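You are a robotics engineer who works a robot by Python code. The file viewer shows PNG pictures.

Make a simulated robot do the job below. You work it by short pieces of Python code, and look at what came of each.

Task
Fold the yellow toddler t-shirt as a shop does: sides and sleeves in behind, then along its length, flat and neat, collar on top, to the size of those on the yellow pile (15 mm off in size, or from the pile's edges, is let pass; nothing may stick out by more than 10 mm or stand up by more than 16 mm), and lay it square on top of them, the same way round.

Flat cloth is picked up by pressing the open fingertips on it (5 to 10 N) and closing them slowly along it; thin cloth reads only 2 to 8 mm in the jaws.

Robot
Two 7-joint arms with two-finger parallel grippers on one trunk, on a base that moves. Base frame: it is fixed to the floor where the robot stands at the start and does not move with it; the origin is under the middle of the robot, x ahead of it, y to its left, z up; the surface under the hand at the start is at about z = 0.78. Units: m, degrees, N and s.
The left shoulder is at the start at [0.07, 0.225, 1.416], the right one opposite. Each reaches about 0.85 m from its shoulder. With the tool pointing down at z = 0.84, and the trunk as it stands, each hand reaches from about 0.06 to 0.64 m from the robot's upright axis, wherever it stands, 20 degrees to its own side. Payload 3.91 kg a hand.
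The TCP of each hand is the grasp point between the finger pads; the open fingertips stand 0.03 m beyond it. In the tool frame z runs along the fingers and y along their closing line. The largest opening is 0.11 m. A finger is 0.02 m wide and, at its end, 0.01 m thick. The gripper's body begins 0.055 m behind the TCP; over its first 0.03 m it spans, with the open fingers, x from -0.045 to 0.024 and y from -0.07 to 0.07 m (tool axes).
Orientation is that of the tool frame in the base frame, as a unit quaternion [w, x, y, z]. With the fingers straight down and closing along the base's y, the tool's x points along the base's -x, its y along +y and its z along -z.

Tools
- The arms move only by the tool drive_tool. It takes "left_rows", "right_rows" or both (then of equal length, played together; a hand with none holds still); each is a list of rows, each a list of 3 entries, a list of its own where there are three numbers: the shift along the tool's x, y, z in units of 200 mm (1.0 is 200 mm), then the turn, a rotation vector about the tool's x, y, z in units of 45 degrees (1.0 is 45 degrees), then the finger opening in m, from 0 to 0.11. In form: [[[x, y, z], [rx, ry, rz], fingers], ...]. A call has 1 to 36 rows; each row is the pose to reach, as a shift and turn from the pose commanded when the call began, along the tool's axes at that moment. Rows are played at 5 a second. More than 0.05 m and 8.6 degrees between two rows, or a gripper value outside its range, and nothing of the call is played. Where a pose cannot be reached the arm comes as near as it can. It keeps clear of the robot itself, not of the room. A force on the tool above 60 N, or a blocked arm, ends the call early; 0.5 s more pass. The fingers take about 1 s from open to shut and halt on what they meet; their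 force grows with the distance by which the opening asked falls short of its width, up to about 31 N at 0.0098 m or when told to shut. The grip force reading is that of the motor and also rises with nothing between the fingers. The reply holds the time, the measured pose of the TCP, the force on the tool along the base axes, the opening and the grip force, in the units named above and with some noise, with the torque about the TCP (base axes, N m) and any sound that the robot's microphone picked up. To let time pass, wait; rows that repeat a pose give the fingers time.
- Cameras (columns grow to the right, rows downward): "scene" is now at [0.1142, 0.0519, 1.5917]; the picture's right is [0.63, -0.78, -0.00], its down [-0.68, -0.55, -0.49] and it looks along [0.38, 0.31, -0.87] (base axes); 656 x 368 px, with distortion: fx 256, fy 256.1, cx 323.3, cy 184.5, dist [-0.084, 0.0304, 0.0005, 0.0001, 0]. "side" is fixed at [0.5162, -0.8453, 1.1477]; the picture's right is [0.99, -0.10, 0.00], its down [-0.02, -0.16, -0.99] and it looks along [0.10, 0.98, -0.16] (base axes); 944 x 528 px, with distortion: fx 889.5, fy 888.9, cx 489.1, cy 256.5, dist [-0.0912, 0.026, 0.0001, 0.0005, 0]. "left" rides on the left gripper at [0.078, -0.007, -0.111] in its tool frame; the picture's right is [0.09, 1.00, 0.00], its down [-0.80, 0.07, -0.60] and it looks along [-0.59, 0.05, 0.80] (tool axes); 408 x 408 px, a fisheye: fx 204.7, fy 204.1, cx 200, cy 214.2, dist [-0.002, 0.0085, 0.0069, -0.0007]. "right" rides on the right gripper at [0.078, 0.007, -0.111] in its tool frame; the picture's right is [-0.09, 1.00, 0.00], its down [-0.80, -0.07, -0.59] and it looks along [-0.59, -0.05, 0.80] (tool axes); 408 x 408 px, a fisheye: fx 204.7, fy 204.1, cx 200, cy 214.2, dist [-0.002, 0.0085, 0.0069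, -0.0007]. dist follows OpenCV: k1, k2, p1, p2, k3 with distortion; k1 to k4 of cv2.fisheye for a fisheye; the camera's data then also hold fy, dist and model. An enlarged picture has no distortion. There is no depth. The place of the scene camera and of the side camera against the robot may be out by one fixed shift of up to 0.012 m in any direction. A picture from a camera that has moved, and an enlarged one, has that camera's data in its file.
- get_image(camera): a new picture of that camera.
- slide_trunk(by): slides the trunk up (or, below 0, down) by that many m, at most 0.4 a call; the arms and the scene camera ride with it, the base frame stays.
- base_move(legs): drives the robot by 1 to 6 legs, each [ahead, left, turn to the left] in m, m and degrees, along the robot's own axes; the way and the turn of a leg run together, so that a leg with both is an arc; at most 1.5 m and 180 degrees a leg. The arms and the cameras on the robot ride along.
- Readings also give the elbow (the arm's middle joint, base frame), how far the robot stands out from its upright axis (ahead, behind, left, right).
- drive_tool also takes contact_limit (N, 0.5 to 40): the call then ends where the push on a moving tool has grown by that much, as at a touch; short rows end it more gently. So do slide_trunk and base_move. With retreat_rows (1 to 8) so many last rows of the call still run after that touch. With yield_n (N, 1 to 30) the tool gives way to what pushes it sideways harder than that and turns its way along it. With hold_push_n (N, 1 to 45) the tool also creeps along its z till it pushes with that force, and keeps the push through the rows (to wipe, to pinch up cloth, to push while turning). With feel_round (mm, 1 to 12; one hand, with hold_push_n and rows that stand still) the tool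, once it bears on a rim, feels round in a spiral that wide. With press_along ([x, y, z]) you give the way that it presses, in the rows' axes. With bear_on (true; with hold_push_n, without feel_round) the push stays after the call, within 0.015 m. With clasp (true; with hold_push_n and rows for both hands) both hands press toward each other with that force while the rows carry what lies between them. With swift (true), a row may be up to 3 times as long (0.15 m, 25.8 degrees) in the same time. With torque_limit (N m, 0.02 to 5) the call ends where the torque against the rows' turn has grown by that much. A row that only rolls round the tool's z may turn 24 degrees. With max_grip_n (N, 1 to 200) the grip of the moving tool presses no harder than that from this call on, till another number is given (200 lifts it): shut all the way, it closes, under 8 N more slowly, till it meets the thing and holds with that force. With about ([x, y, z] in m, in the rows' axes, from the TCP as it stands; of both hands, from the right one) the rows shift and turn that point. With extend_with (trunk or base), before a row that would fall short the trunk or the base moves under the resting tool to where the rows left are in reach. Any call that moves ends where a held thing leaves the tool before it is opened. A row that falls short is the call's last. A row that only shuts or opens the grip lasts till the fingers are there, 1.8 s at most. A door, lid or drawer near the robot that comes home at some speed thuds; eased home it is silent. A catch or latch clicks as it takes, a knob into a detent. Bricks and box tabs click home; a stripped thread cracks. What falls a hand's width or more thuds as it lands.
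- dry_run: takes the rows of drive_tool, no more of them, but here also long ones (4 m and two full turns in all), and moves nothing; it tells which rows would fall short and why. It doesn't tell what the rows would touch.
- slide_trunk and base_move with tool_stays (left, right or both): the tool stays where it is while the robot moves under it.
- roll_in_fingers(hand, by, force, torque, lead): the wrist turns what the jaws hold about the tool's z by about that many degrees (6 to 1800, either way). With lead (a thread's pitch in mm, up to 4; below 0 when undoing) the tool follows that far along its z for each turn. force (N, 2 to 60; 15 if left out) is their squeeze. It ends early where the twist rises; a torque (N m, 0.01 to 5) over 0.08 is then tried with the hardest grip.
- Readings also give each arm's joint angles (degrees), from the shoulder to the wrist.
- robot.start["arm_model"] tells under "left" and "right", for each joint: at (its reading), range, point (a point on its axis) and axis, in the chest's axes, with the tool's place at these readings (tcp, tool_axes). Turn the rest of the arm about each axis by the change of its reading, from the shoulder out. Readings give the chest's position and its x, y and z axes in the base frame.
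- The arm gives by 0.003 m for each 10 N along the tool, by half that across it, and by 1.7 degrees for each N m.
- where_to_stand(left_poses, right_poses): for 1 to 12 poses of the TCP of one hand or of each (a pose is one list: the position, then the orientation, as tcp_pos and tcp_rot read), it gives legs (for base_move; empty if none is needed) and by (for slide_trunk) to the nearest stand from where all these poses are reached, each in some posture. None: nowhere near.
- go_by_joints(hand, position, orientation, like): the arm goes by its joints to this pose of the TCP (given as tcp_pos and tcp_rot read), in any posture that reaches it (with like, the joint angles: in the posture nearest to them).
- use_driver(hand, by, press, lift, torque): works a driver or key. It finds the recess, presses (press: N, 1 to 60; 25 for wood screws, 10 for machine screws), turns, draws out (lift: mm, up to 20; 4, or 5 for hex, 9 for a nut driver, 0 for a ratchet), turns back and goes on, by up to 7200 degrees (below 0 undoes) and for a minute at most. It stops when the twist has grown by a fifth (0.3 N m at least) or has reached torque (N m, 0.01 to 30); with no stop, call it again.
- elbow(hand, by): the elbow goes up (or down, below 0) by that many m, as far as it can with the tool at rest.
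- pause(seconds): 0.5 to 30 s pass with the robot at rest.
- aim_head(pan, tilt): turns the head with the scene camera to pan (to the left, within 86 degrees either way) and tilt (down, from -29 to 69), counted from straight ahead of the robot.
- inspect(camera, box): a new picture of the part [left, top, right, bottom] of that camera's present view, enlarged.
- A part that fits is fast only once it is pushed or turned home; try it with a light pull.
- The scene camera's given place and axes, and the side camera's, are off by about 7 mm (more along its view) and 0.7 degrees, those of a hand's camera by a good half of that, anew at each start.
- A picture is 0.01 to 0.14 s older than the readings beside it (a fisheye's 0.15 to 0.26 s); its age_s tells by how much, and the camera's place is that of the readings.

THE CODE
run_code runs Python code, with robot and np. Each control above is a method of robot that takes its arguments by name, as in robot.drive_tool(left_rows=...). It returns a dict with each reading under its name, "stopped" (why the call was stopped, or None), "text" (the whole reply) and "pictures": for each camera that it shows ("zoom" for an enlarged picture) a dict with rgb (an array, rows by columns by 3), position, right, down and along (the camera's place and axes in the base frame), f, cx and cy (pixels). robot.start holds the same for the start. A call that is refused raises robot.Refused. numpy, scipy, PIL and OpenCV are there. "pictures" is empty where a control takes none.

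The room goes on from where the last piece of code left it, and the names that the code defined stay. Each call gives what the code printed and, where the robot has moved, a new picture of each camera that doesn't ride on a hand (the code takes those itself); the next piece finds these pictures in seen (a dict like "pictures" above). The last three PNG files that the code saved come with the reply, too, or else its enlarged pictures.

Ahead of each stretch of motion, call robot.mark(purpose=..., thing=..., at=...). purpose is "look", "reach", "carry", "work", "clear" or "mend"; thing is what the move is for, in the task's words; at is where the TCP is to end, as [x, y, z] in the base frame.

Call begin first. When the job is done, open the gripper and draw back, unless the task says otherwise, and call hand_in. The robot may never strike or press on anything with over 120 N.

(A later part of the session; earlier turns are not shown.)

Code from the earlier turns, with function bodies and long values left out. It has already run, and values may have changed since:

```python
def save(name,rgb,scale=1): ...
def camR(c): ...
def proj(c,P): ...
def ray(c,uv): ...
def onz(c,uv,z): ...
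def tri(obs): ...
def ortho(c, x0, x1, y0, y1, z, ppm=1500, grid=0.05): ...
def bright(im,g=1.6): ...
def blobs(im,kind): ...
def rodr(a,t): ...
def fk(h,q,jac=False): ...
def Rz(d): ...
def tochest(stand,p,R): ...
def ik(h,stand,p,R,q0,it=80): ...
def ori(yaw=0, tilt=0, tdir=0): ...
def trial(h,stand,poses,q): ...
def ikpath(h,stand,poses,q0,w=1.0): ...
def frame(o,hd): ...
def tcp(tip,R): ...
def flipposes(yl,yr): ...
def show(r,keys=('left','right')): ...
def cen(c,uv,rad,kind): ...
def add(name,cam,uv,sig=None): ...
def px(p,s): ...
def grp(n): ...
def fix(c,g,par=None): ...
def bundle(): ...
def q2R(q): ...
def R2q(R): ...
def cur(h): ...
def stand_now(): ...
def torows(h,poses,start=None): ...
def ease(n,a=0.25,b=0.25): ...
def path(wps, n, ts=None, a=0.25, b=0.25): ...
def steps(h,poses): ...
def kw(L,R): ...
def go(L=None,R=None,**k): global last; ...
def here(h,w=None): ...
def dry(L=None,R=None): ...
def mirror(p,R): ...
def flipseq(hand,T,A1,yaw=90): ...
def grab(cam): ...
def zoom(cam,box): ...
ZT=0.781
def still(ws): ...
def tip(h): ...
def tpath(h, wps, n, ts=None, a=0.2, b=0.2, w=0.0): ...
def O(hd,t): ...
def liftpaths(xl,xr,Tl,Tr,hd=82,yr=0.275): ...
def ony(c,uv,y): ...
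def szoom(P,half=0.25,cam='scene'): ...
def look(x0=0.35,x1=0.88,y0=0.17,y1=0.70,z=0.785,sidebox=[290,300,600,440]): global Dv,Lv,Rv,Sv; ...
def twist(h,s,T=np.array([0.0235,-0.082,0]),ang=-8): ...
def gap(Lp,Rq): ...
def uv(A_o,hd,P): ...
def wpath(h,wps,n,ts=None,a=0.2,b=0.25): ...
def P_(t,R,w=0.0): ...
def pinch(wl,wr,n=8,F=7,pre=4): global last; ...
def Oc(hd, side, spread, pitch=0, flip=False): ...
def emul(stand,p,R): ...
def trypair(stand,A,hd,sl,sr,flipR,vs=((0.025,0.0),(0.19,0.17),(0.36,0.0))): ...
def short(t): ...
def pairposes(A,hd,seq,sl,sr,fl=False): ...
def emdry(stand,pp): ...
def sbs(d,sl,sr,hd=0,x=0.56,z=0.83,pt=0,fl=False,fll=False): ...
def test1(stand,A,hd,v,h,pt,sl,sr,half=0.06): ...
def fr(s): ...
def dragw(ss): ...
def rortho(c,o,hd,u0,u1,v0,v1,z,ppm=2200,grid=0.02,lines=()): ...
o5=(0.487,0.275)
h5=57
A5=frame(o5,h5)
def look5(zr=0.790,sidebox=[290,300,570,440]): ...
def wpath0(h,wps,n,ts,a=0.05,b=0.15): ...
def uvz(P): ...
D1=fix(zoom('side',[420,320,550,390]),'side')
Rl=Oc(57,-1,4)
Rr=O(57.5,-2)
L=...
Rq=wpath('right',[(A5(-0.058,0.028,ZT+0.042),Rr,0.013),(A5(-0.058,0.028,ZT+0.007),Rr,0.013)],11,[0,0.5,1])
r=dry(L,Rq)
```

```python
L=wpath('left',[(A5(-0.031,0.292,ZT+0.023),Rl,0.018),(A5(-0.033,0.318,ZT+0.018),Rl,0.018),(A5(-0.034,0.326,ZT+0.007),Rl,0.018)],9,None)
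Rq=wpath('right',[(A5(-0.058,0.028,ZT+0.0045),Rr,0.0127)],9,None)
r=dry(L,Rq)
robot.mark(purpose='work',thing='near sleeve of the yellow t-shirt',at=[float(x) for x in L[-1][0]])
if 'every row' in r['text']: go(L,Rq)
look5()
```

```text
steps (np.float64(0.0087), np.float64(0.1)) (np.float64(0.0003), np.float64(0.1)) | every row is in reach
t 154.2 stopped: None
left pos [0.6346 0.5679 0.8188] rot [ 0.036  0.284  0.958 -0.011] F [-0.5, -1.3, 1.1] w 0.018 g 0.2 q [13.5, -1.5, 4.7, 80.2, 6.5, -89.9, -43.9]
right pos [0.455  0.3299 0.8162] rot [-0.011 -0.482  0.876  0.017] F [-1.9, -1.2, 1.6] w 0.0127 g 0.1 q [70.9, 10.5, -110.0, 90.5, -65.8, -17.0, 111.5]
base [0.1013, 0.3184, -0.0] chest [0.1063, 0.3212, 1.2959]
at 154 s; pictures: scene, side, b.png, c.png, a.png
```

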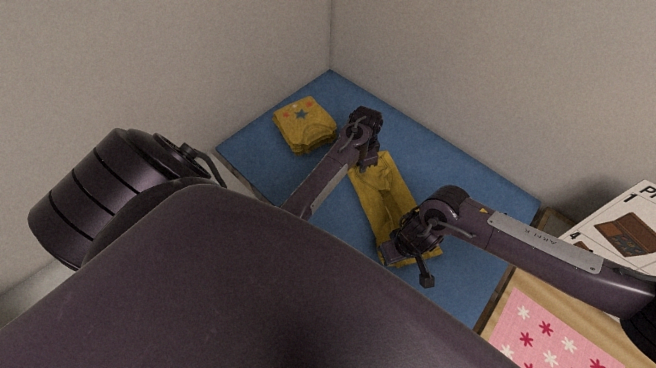

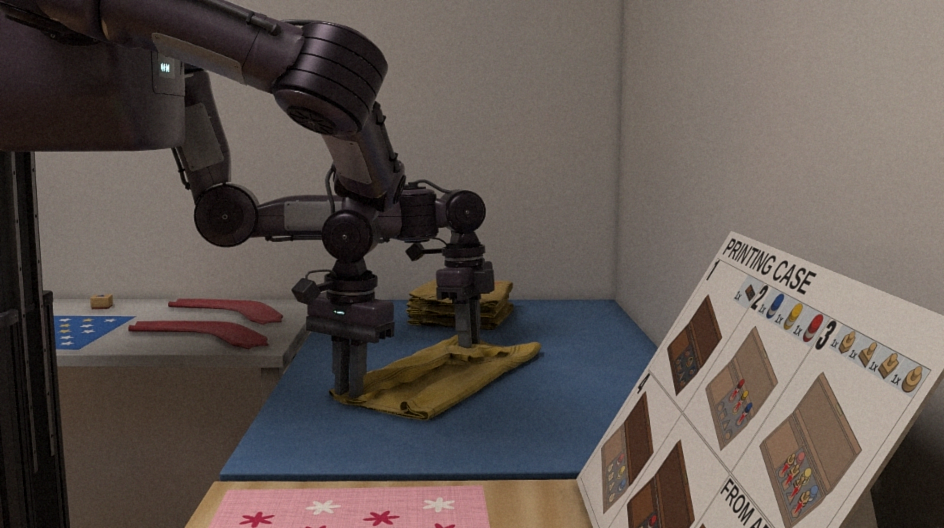

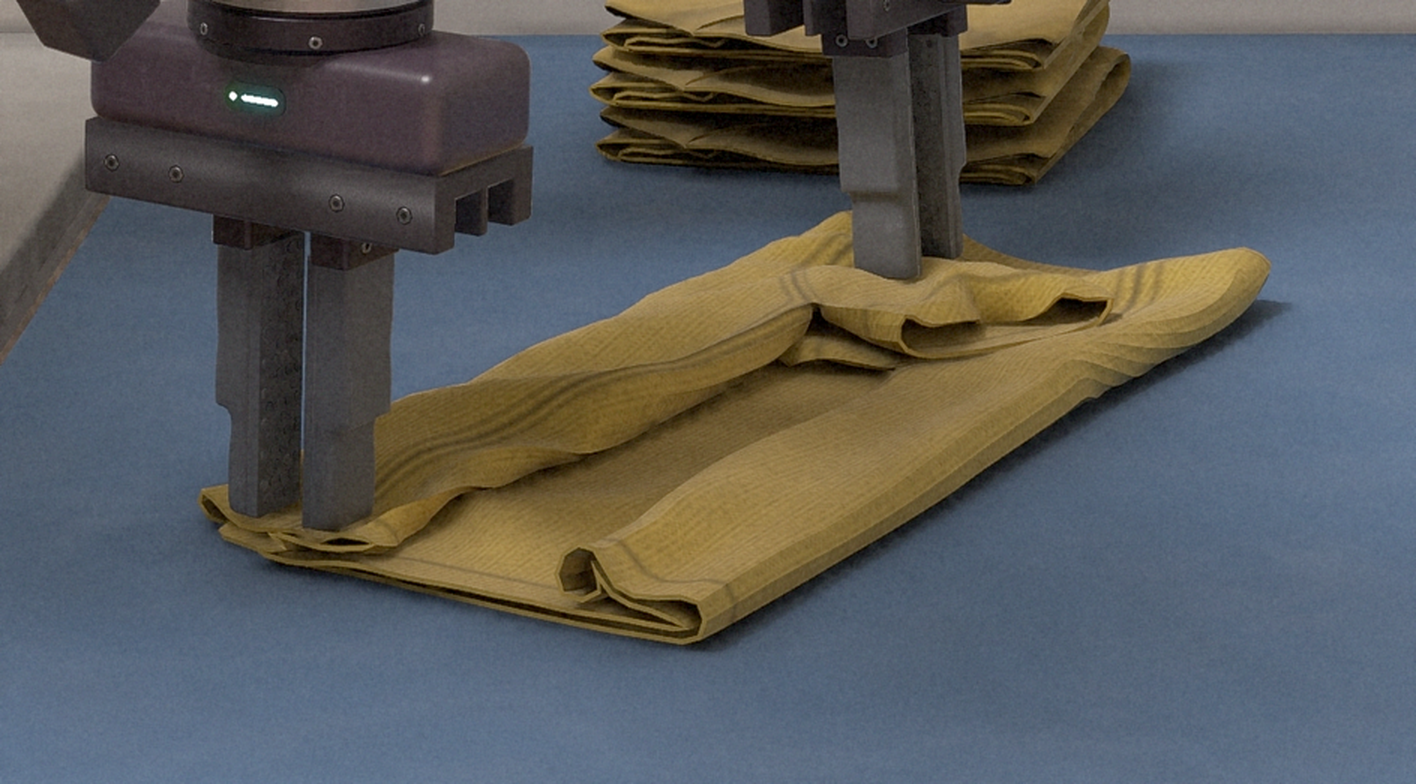

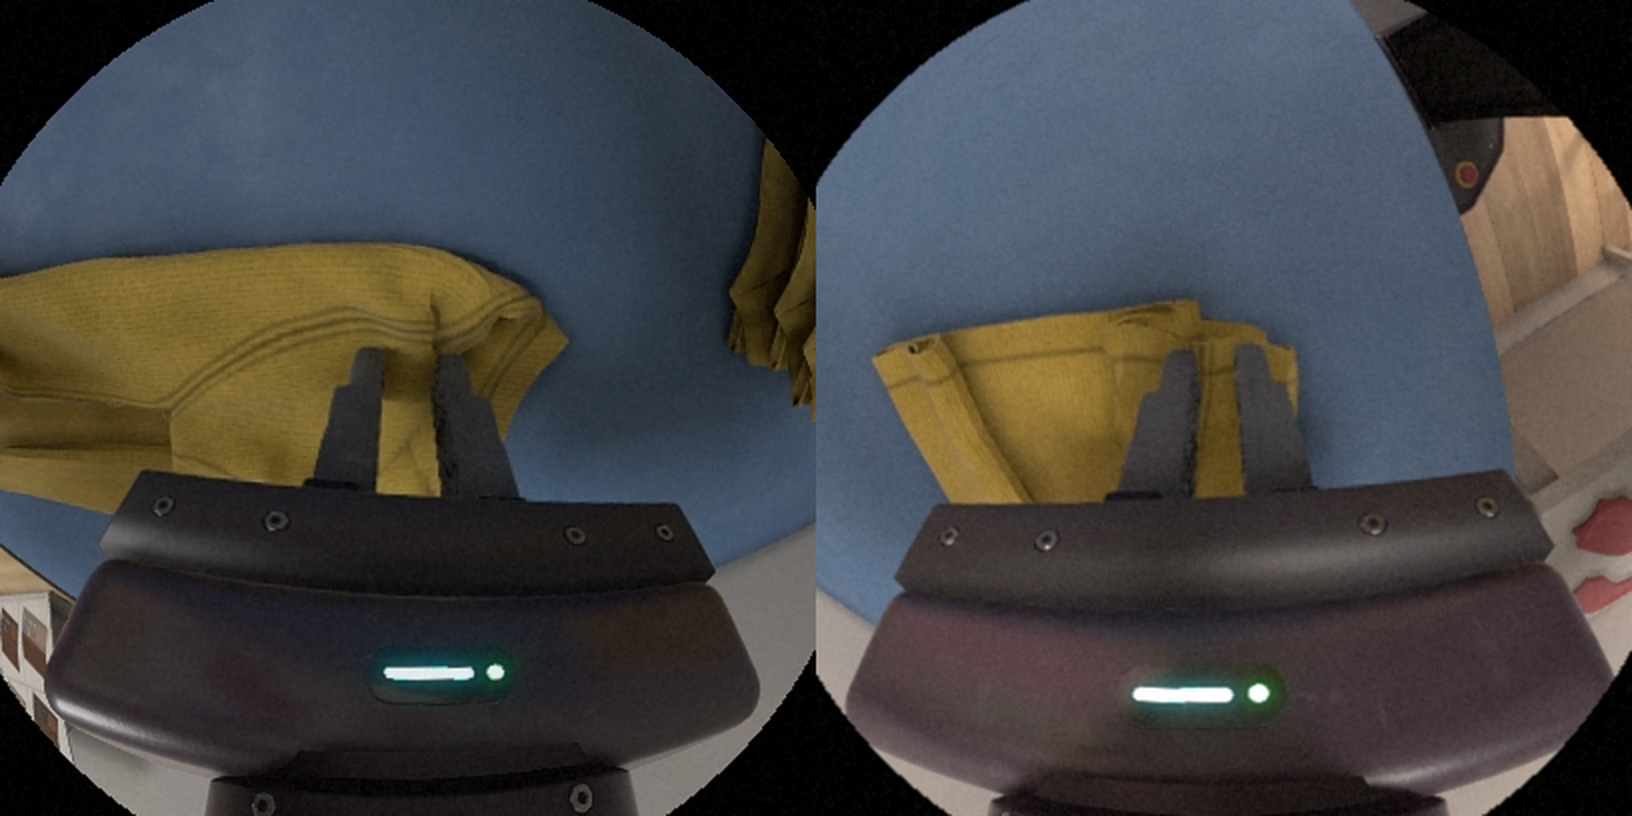

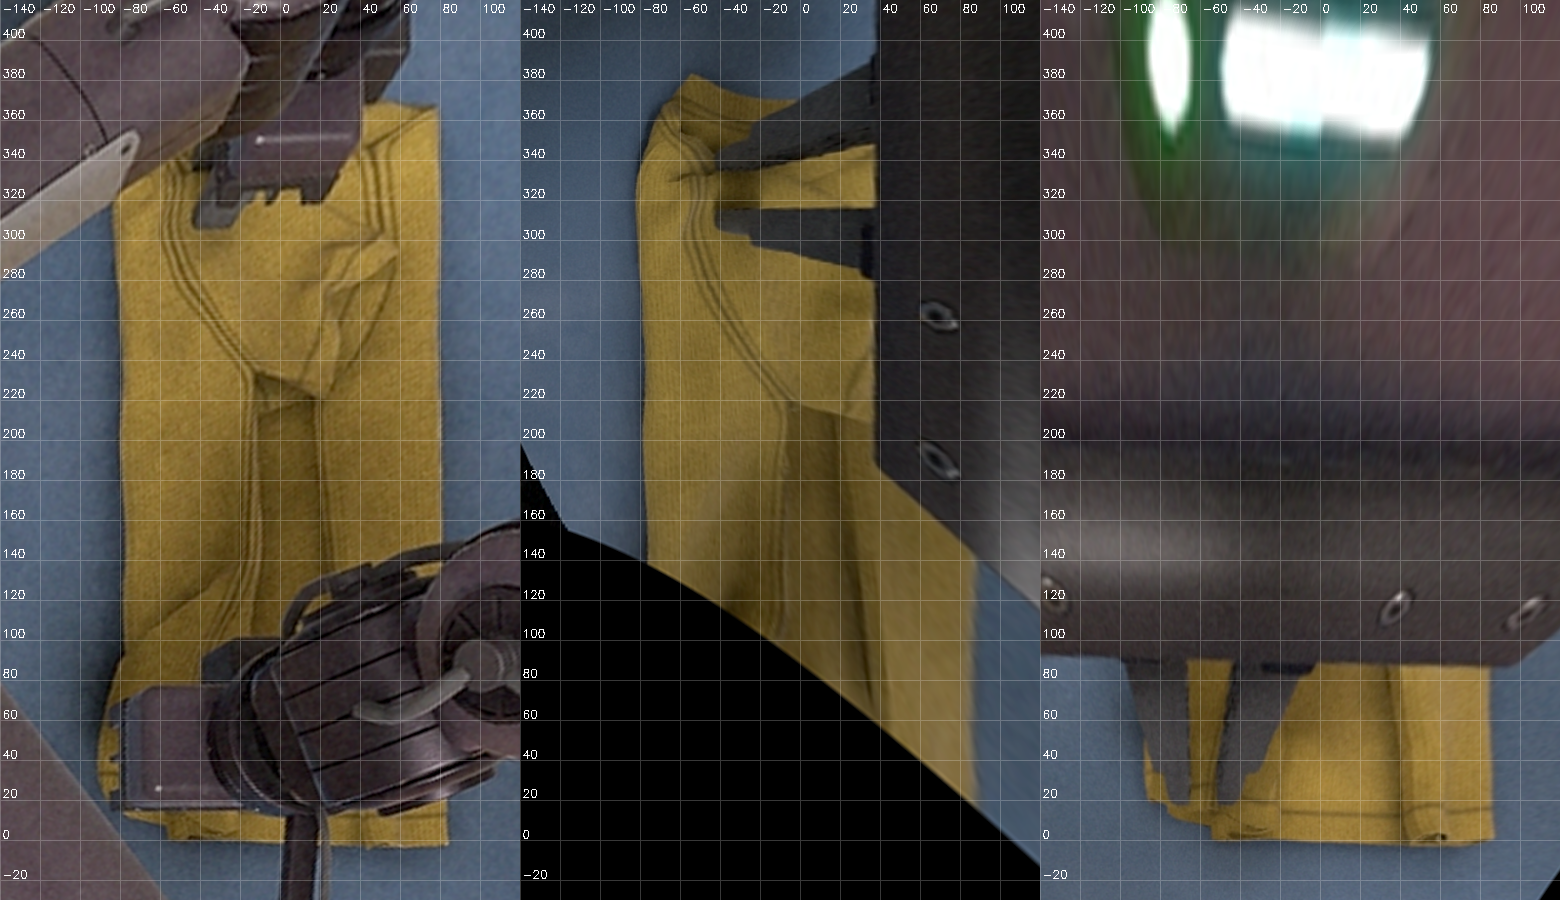

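```python
L=wpath('left',[(A5(-0.038,0.330,ZT+0.036),Rl,0.016),(A5(-0.060,0.343,ZT+0.045),Rl,0.013)],6,None)
Rq=wpath('right',[(A5(-0.058,0.032,ZT+0.034),Rr,0.0127),(A5(-0.055,0.085,ZT+0.045),Rr,0.0127)],6,None)
r=dry(L,Rq)
robot.mark(purpose='work',thing='bulges of the yellow t-shirt',at=[float(x) for x in L[-1][0]])
if 'every row' in r['text']: go(L,Rq)
look5()
```

```text
steps (np.float64(0.0123), np.float64(0.1)) (np.float64(0.0208), np.float64(0.2)) | every row is in reach
t 156.4 stopped: None
left pos [0.6217 0.596  0.856 ] rot [ 0.032  0.284  0.958 -0.009] F [0.1, -0.5, 0.7] w 0.0142 g 0.1 q [12.0, -0.2, 7.6, 88.0, 5.4, -96.6, -45.8]
right pos [0.4881 0.3757 0.8558] rot [-0.008 -0.482  0.876  0.014] F [-1.3, -1.4, 0.5] w 0.0127 g 0.0 q [75.0, 2.7, -106.0, 83.0, -70.7, -11.4, 112.5]
base [0.1013, 0.3184, -0.0] chest [0.1069, 0.3217, 1.296]
at 156 s; pictures: scene, side, b.png, c.png, a.png
```

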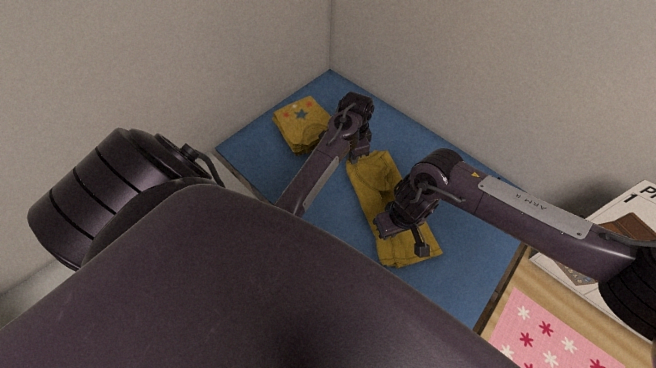

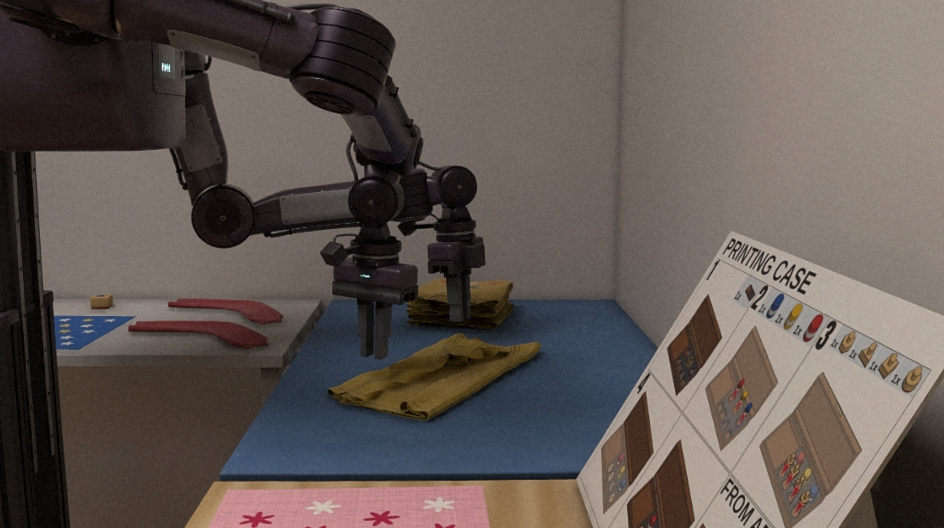

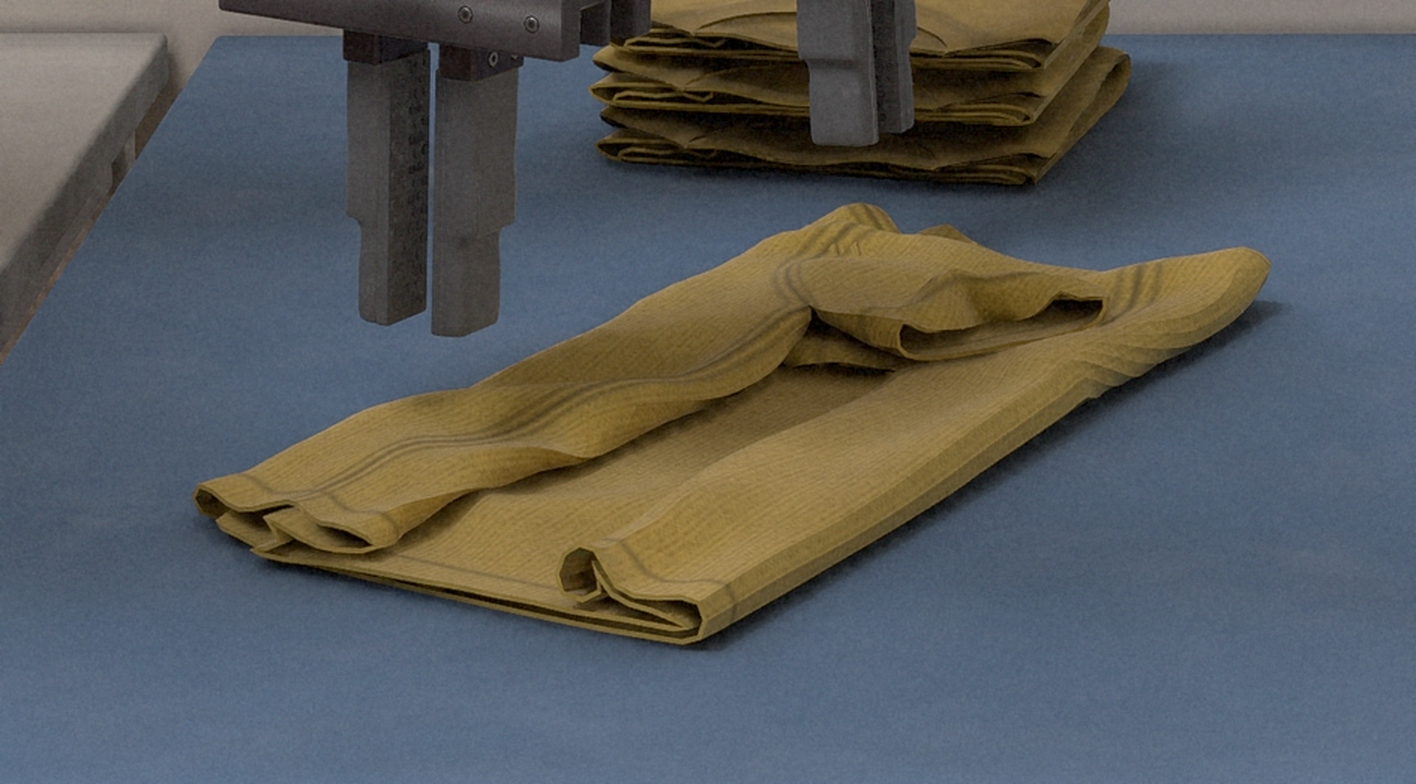

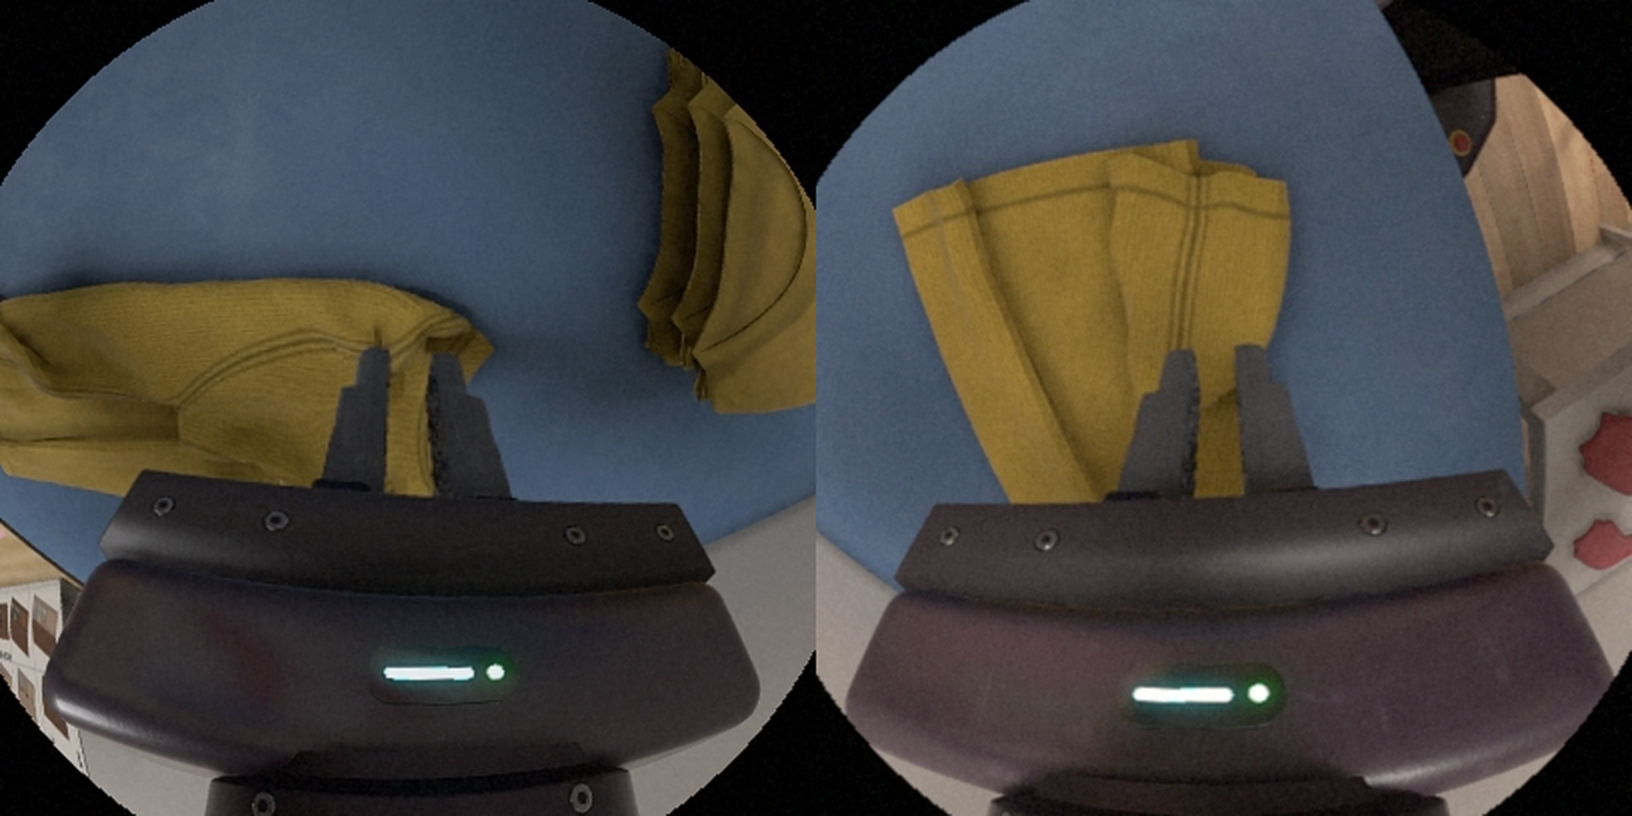

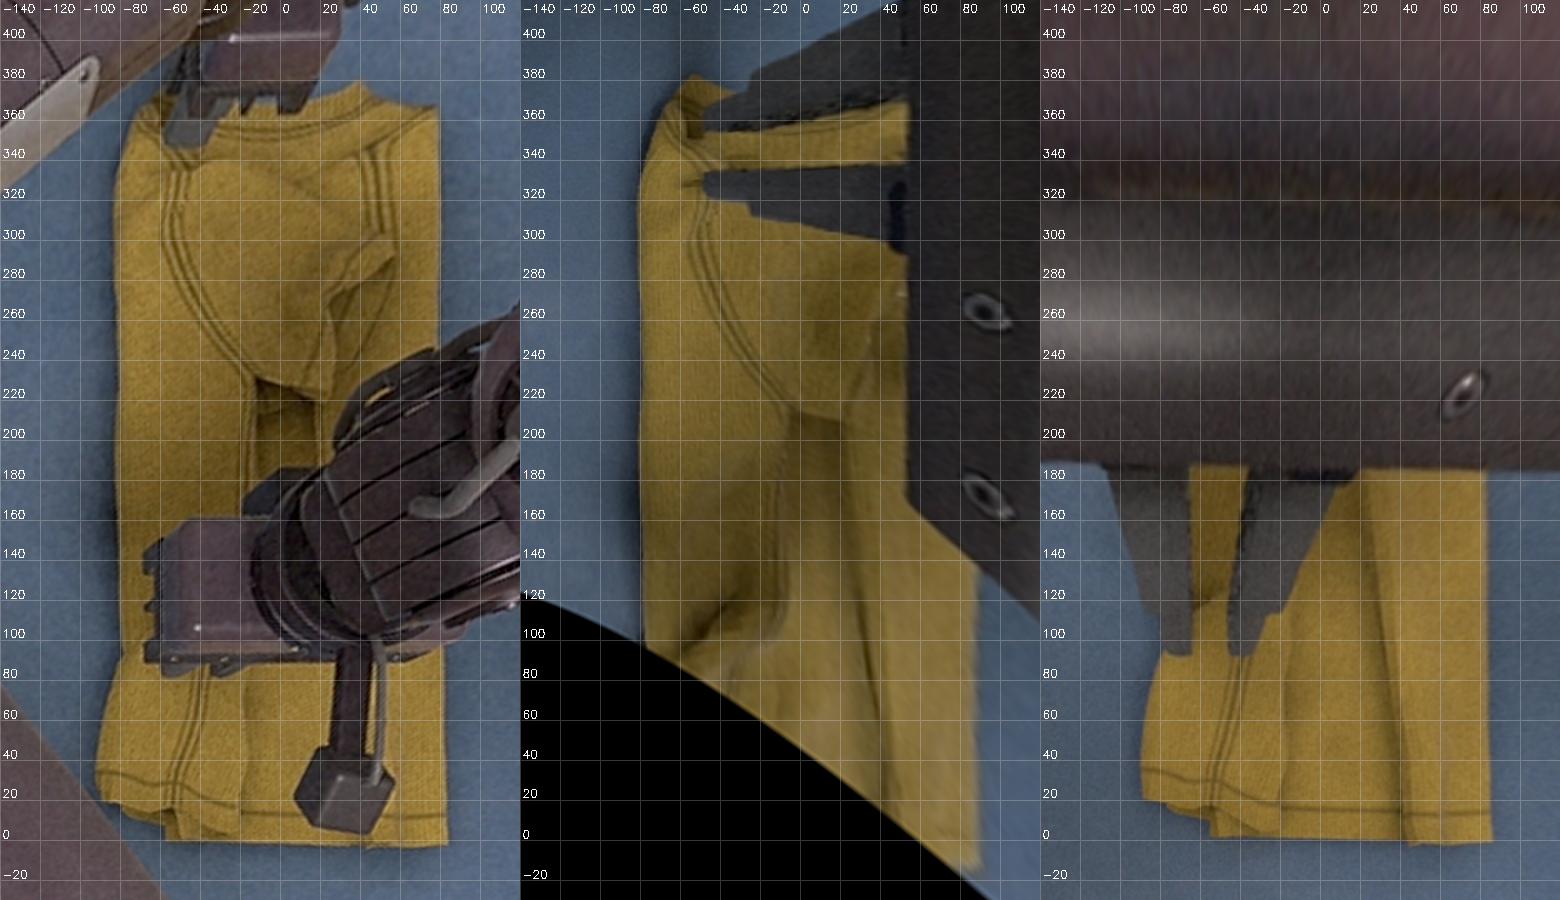

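```python
def pats(h,A,pts,Rh,w,hov=0.036,z0=ZT,nd=3,nu=4,end=None):
    # pts: (u,v,h,du,dv); a flowing row list: down (nd rows), then up and over (nu rows)
    out=[];prev=tip(h)
    for i,(u,v,hh,du,dv) in enumerate(pts):
        top=A(u-du,v-dv,z0+hov);bot=A(u,v,z0+hh)
        if i==0:
            seq=[prev+(bot-prev)*s for s in (0.25,0.65,0.92,1.0)]
        else:
            e=np.array([0,0,hov-pts[i-1][2]])
            m=(prev+e+top)/2+[0,0,0.006]
            seq=[prev+e*0.45,prev+e+(top-prev-e)*0.15,m,top+(prev+e-top)*0.12,top+(bot-top)*0.45,top+(bot-top)*0.88,bot]
        out+=seq;prev=bot
    if end is not None: out+=[prev+[0,0,0.014],prev+[0,0,0.034]+0.3*np.r_[(end-prev)[:2],0],end]
    return [(tcp(t,Rh),Rh,w) for t in out]
Rl=Oc(57,-1,4);Rr=O(57.5,-2)
L=pats('left',A5,[(-0.063,0.343,0.004,0,0),(0.066,0.348,0.004,0,0),(0.026,0.262,0.006,0,0),(-0.028,0.240,0.006,0.003,0)],Rl,0.0142,end=A5(-0.045,0.245,ZT+0.06))
Rq=pats('right',A5,[(-0.052,0.085,0.004,0,0),(-0.030,0.125,0.004,0.003,0),(0.042,0.058,0.004,-0.003,0),(0.048,0.016,0.004,-0.003,0)],Rr,0.0127,end=A5(0.052,0.02,ZT+0.06))
r=dry(L,Rq);gap(L,Rq);print(len(L))
```

```text
steps (np.float64(0.0494), np.float64(0.2)) (np.float64(0.0387), np.float64(0.2)) | every row is in reach
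[0.258 0.258 0.258 0.258 0.258 0.253 0.244 0.243 0.243 0.243 0.243 0.243
 0.234 0.217 0.206 0.205 0.205 0.205 0.205 0.209 0.22  0.234 0.238 0.237
 0.237 0.237 0.239 0.245]
28
at 156 s; pictures: scene, side
```

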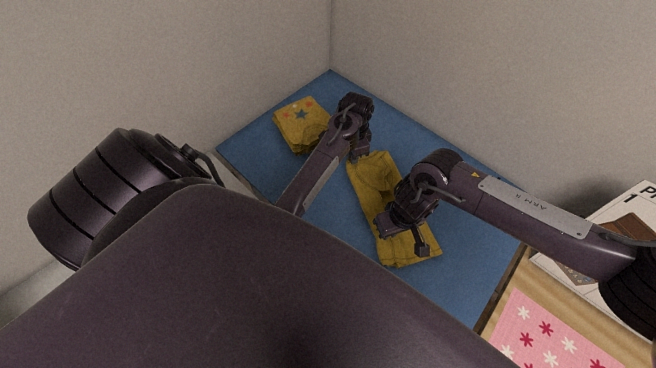

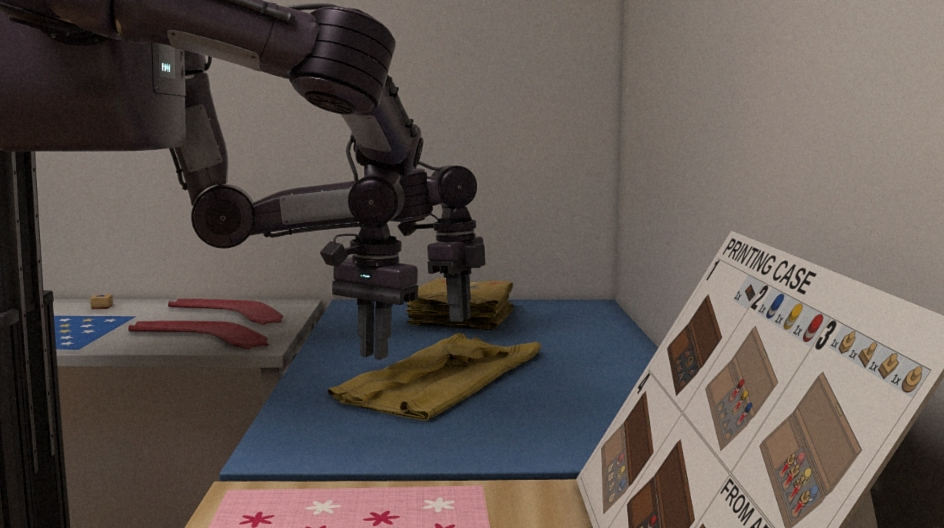

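```python
def dwell(X,idx):
    o=[]
    for i,x in enumerate(X):
        o.append(x)
        if i in idx:o.append(x)
    return o
L2=dwell(L,(3,10,17,24));R2=dwell(Rq,(3,10,17,24))
robot.mark(purpose='work',thing='bulges of the yellow t-shirt',at=[float(x) for x in L2[-1][0]])
go(L2,R2)
look5()
```

```text
t 163.3 stopped: None
left pos [0.5814 0.5057 0.8705] rot [ 0.033  0.284  0.958 -0.009] F [-0.3, 0.5, -1.9] w 0.0142 g 0.0 q [4.5, 0.2, -8.0, 98.9, 13.7, -99.8, -38.5]
right pos [0.5421 0.262  0.8705] rot [-0.008 -0.479  0.878  0.016] F [-0.3, -1.4, -0.4] w 0.0127 g 0.0 q [80.5, 20.8, -108.1, 89.7, -67.8, -7.0, 101.4]
base [0.1013, 0.3184, -0.0] chest [0.1065, 0.3209, 1.2962]
at 163 s; pictures: scene, side, b.png, c.png, a.png
```

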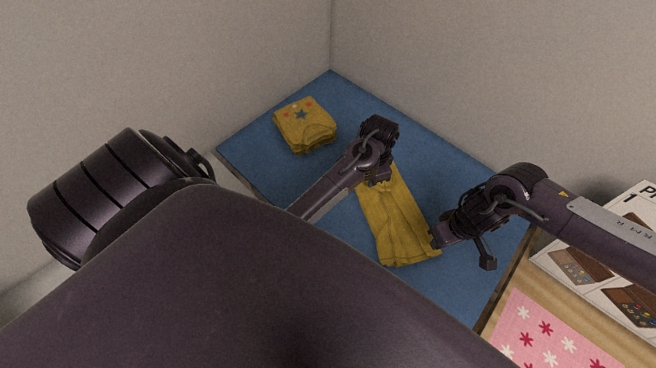

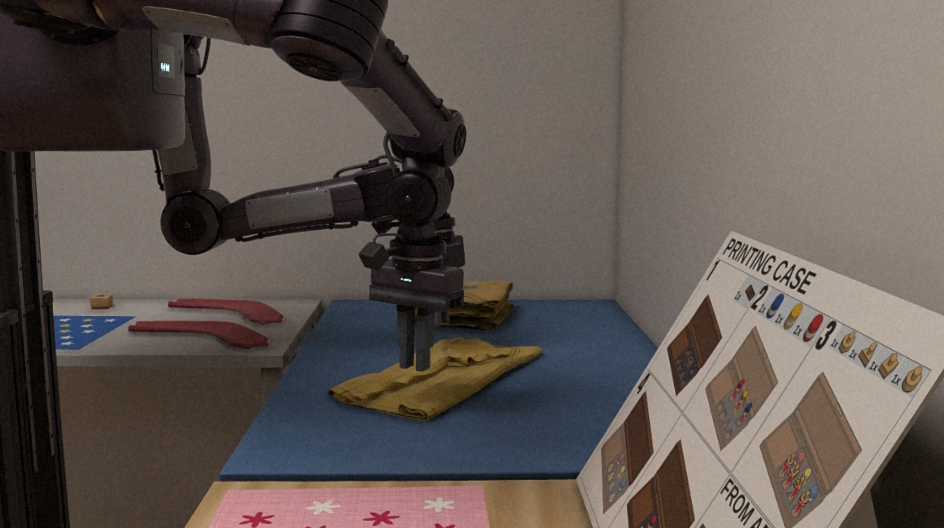

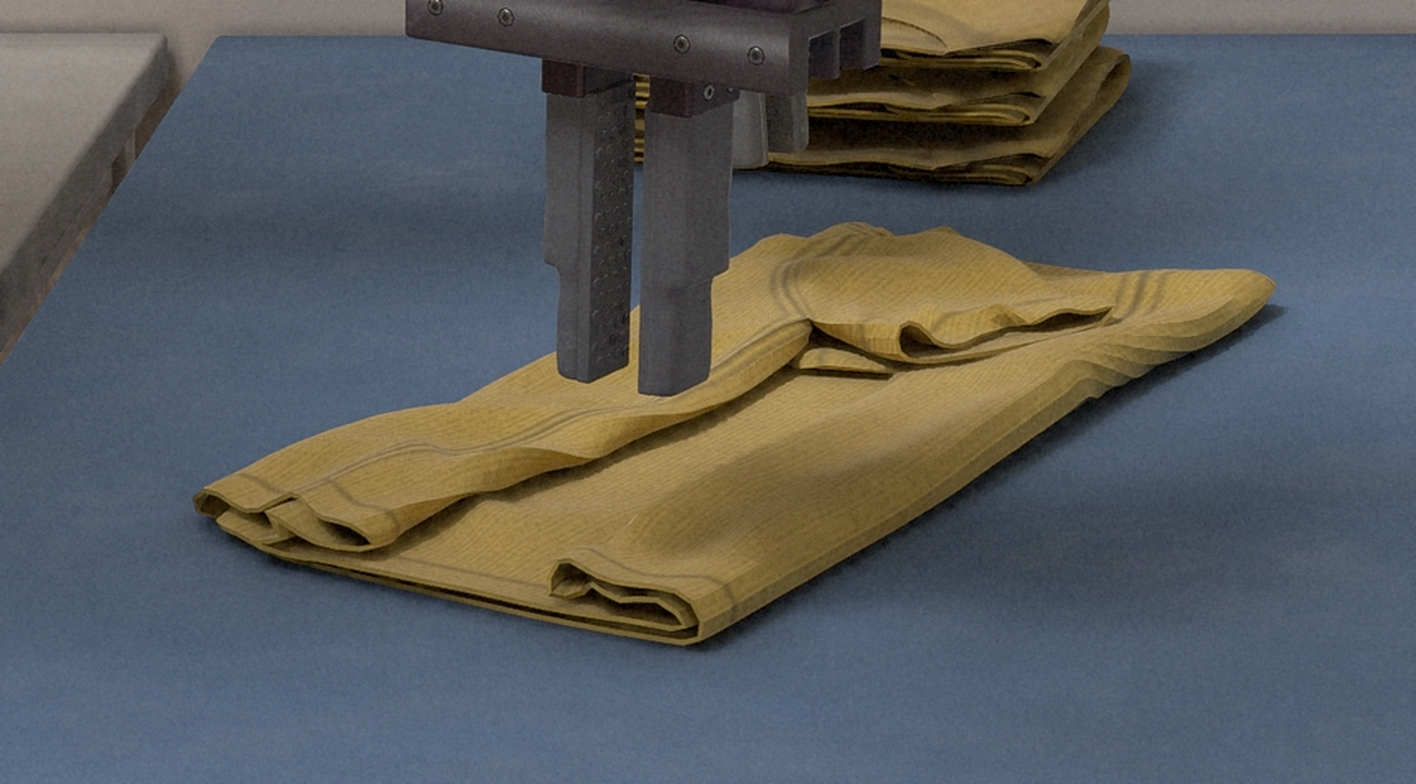

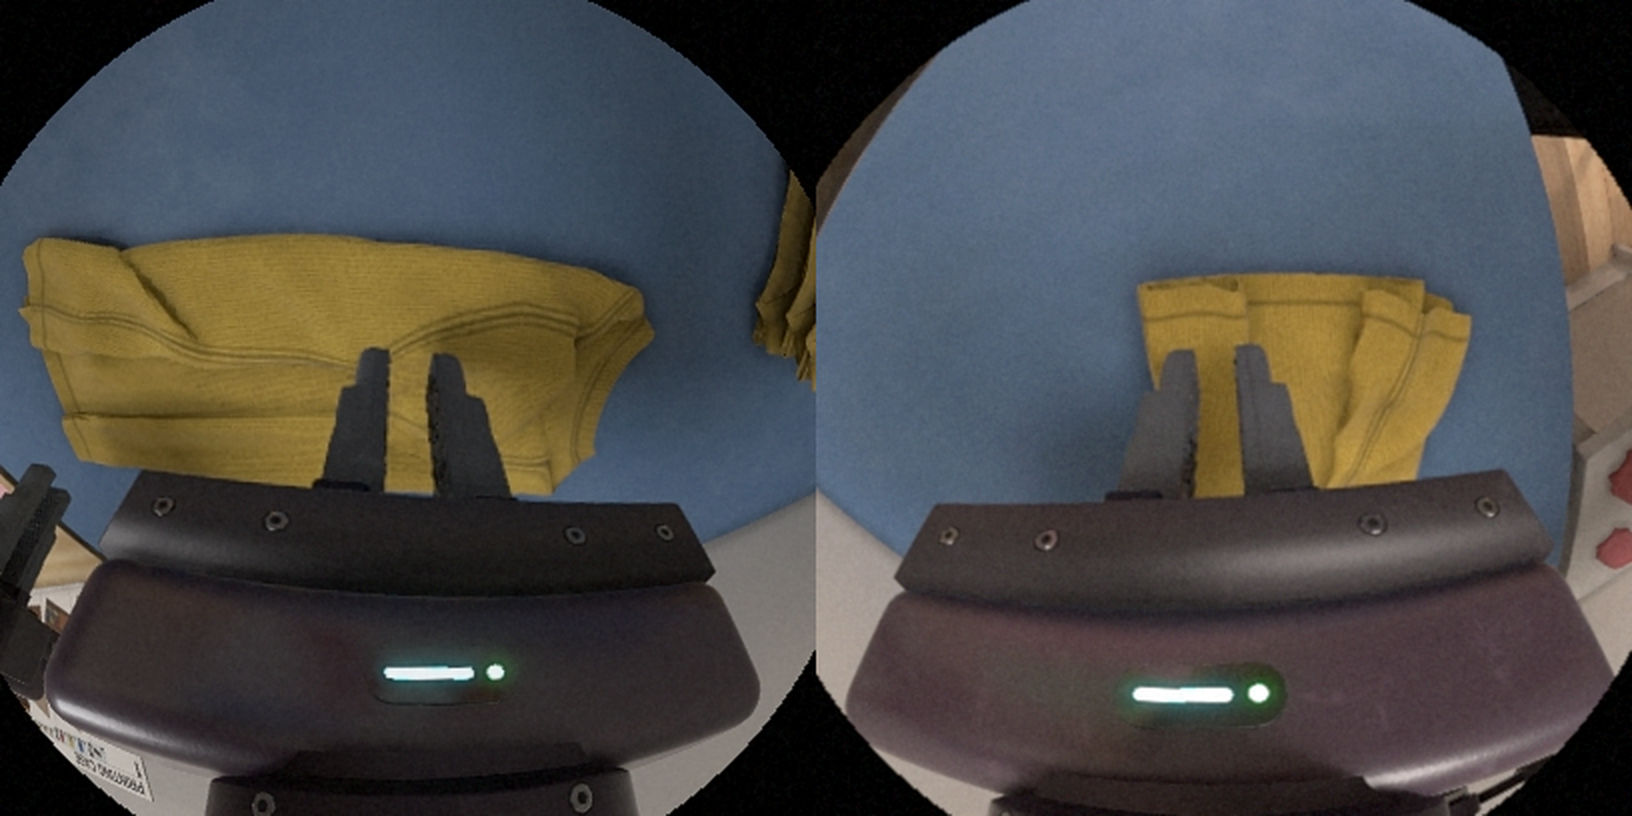

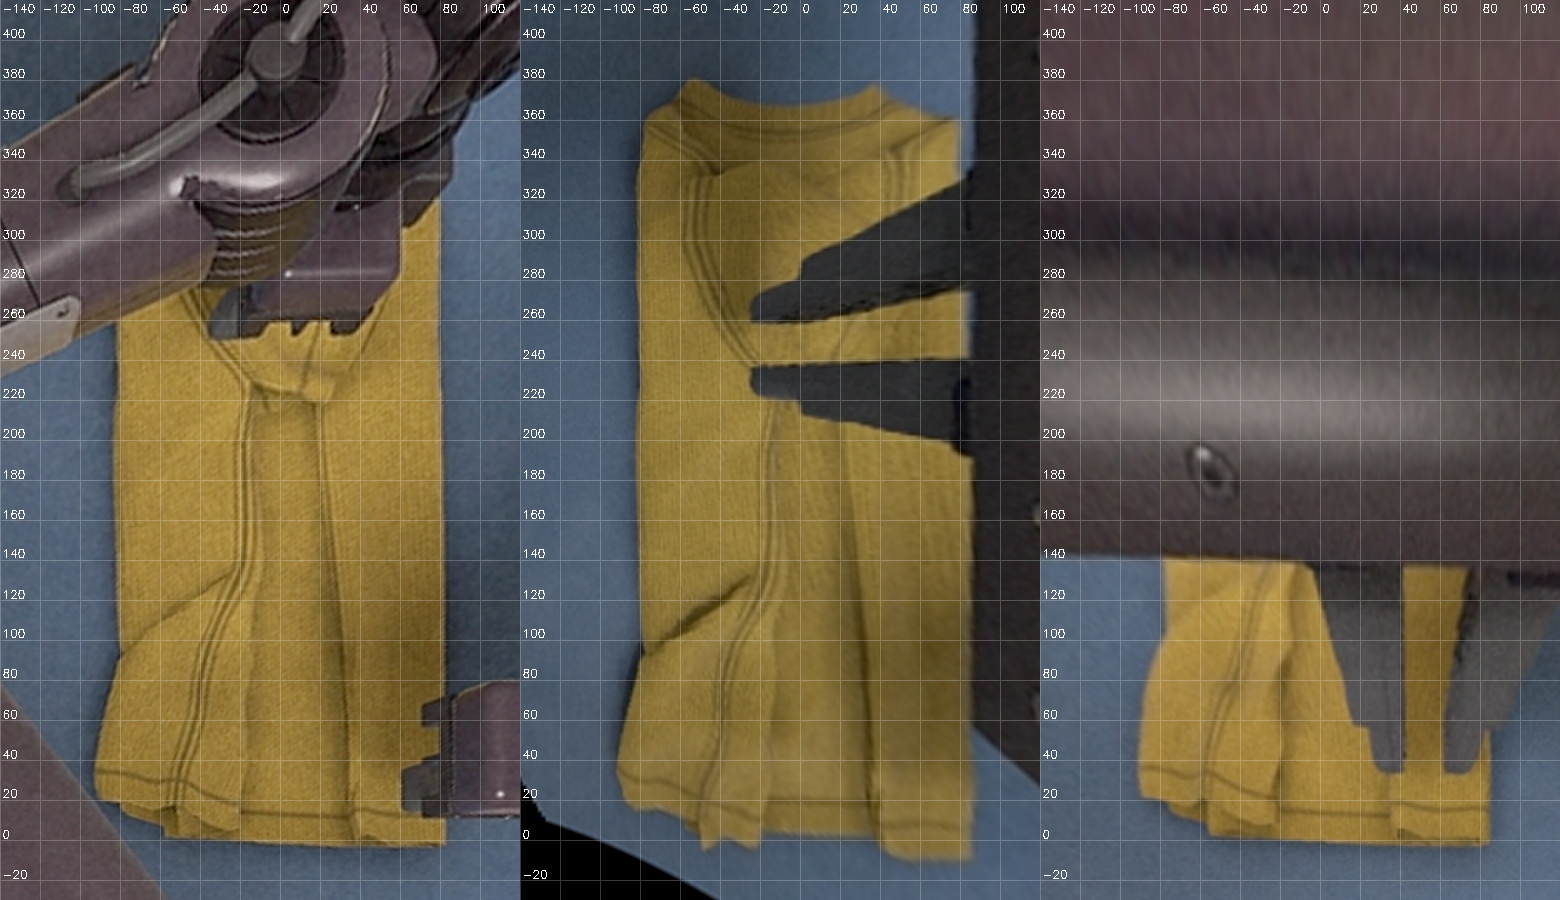

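```python
SP=szoom((0.64,0.80,0.82),0.13)
DP=fix(zoom('side',[395,270,525,340]),'side')
oP=(0.616,0.719);hP=73
save('a.png',rortho(SP,oP,hP,-0.13,0.13,-0.05,0.23,0.838,3200))
save('b.png',bright(DP['rgb'],1.4),1.6)
save('c.png',bright(SP['rgb'],1.2),2)
print(SP['rgb'].shape,SP['position'])
```

```text
(373, 656, 3) [0.20732144 0.37263047 1.48291283]
at 163 s; pictures: a.png, b.png, c.png
```

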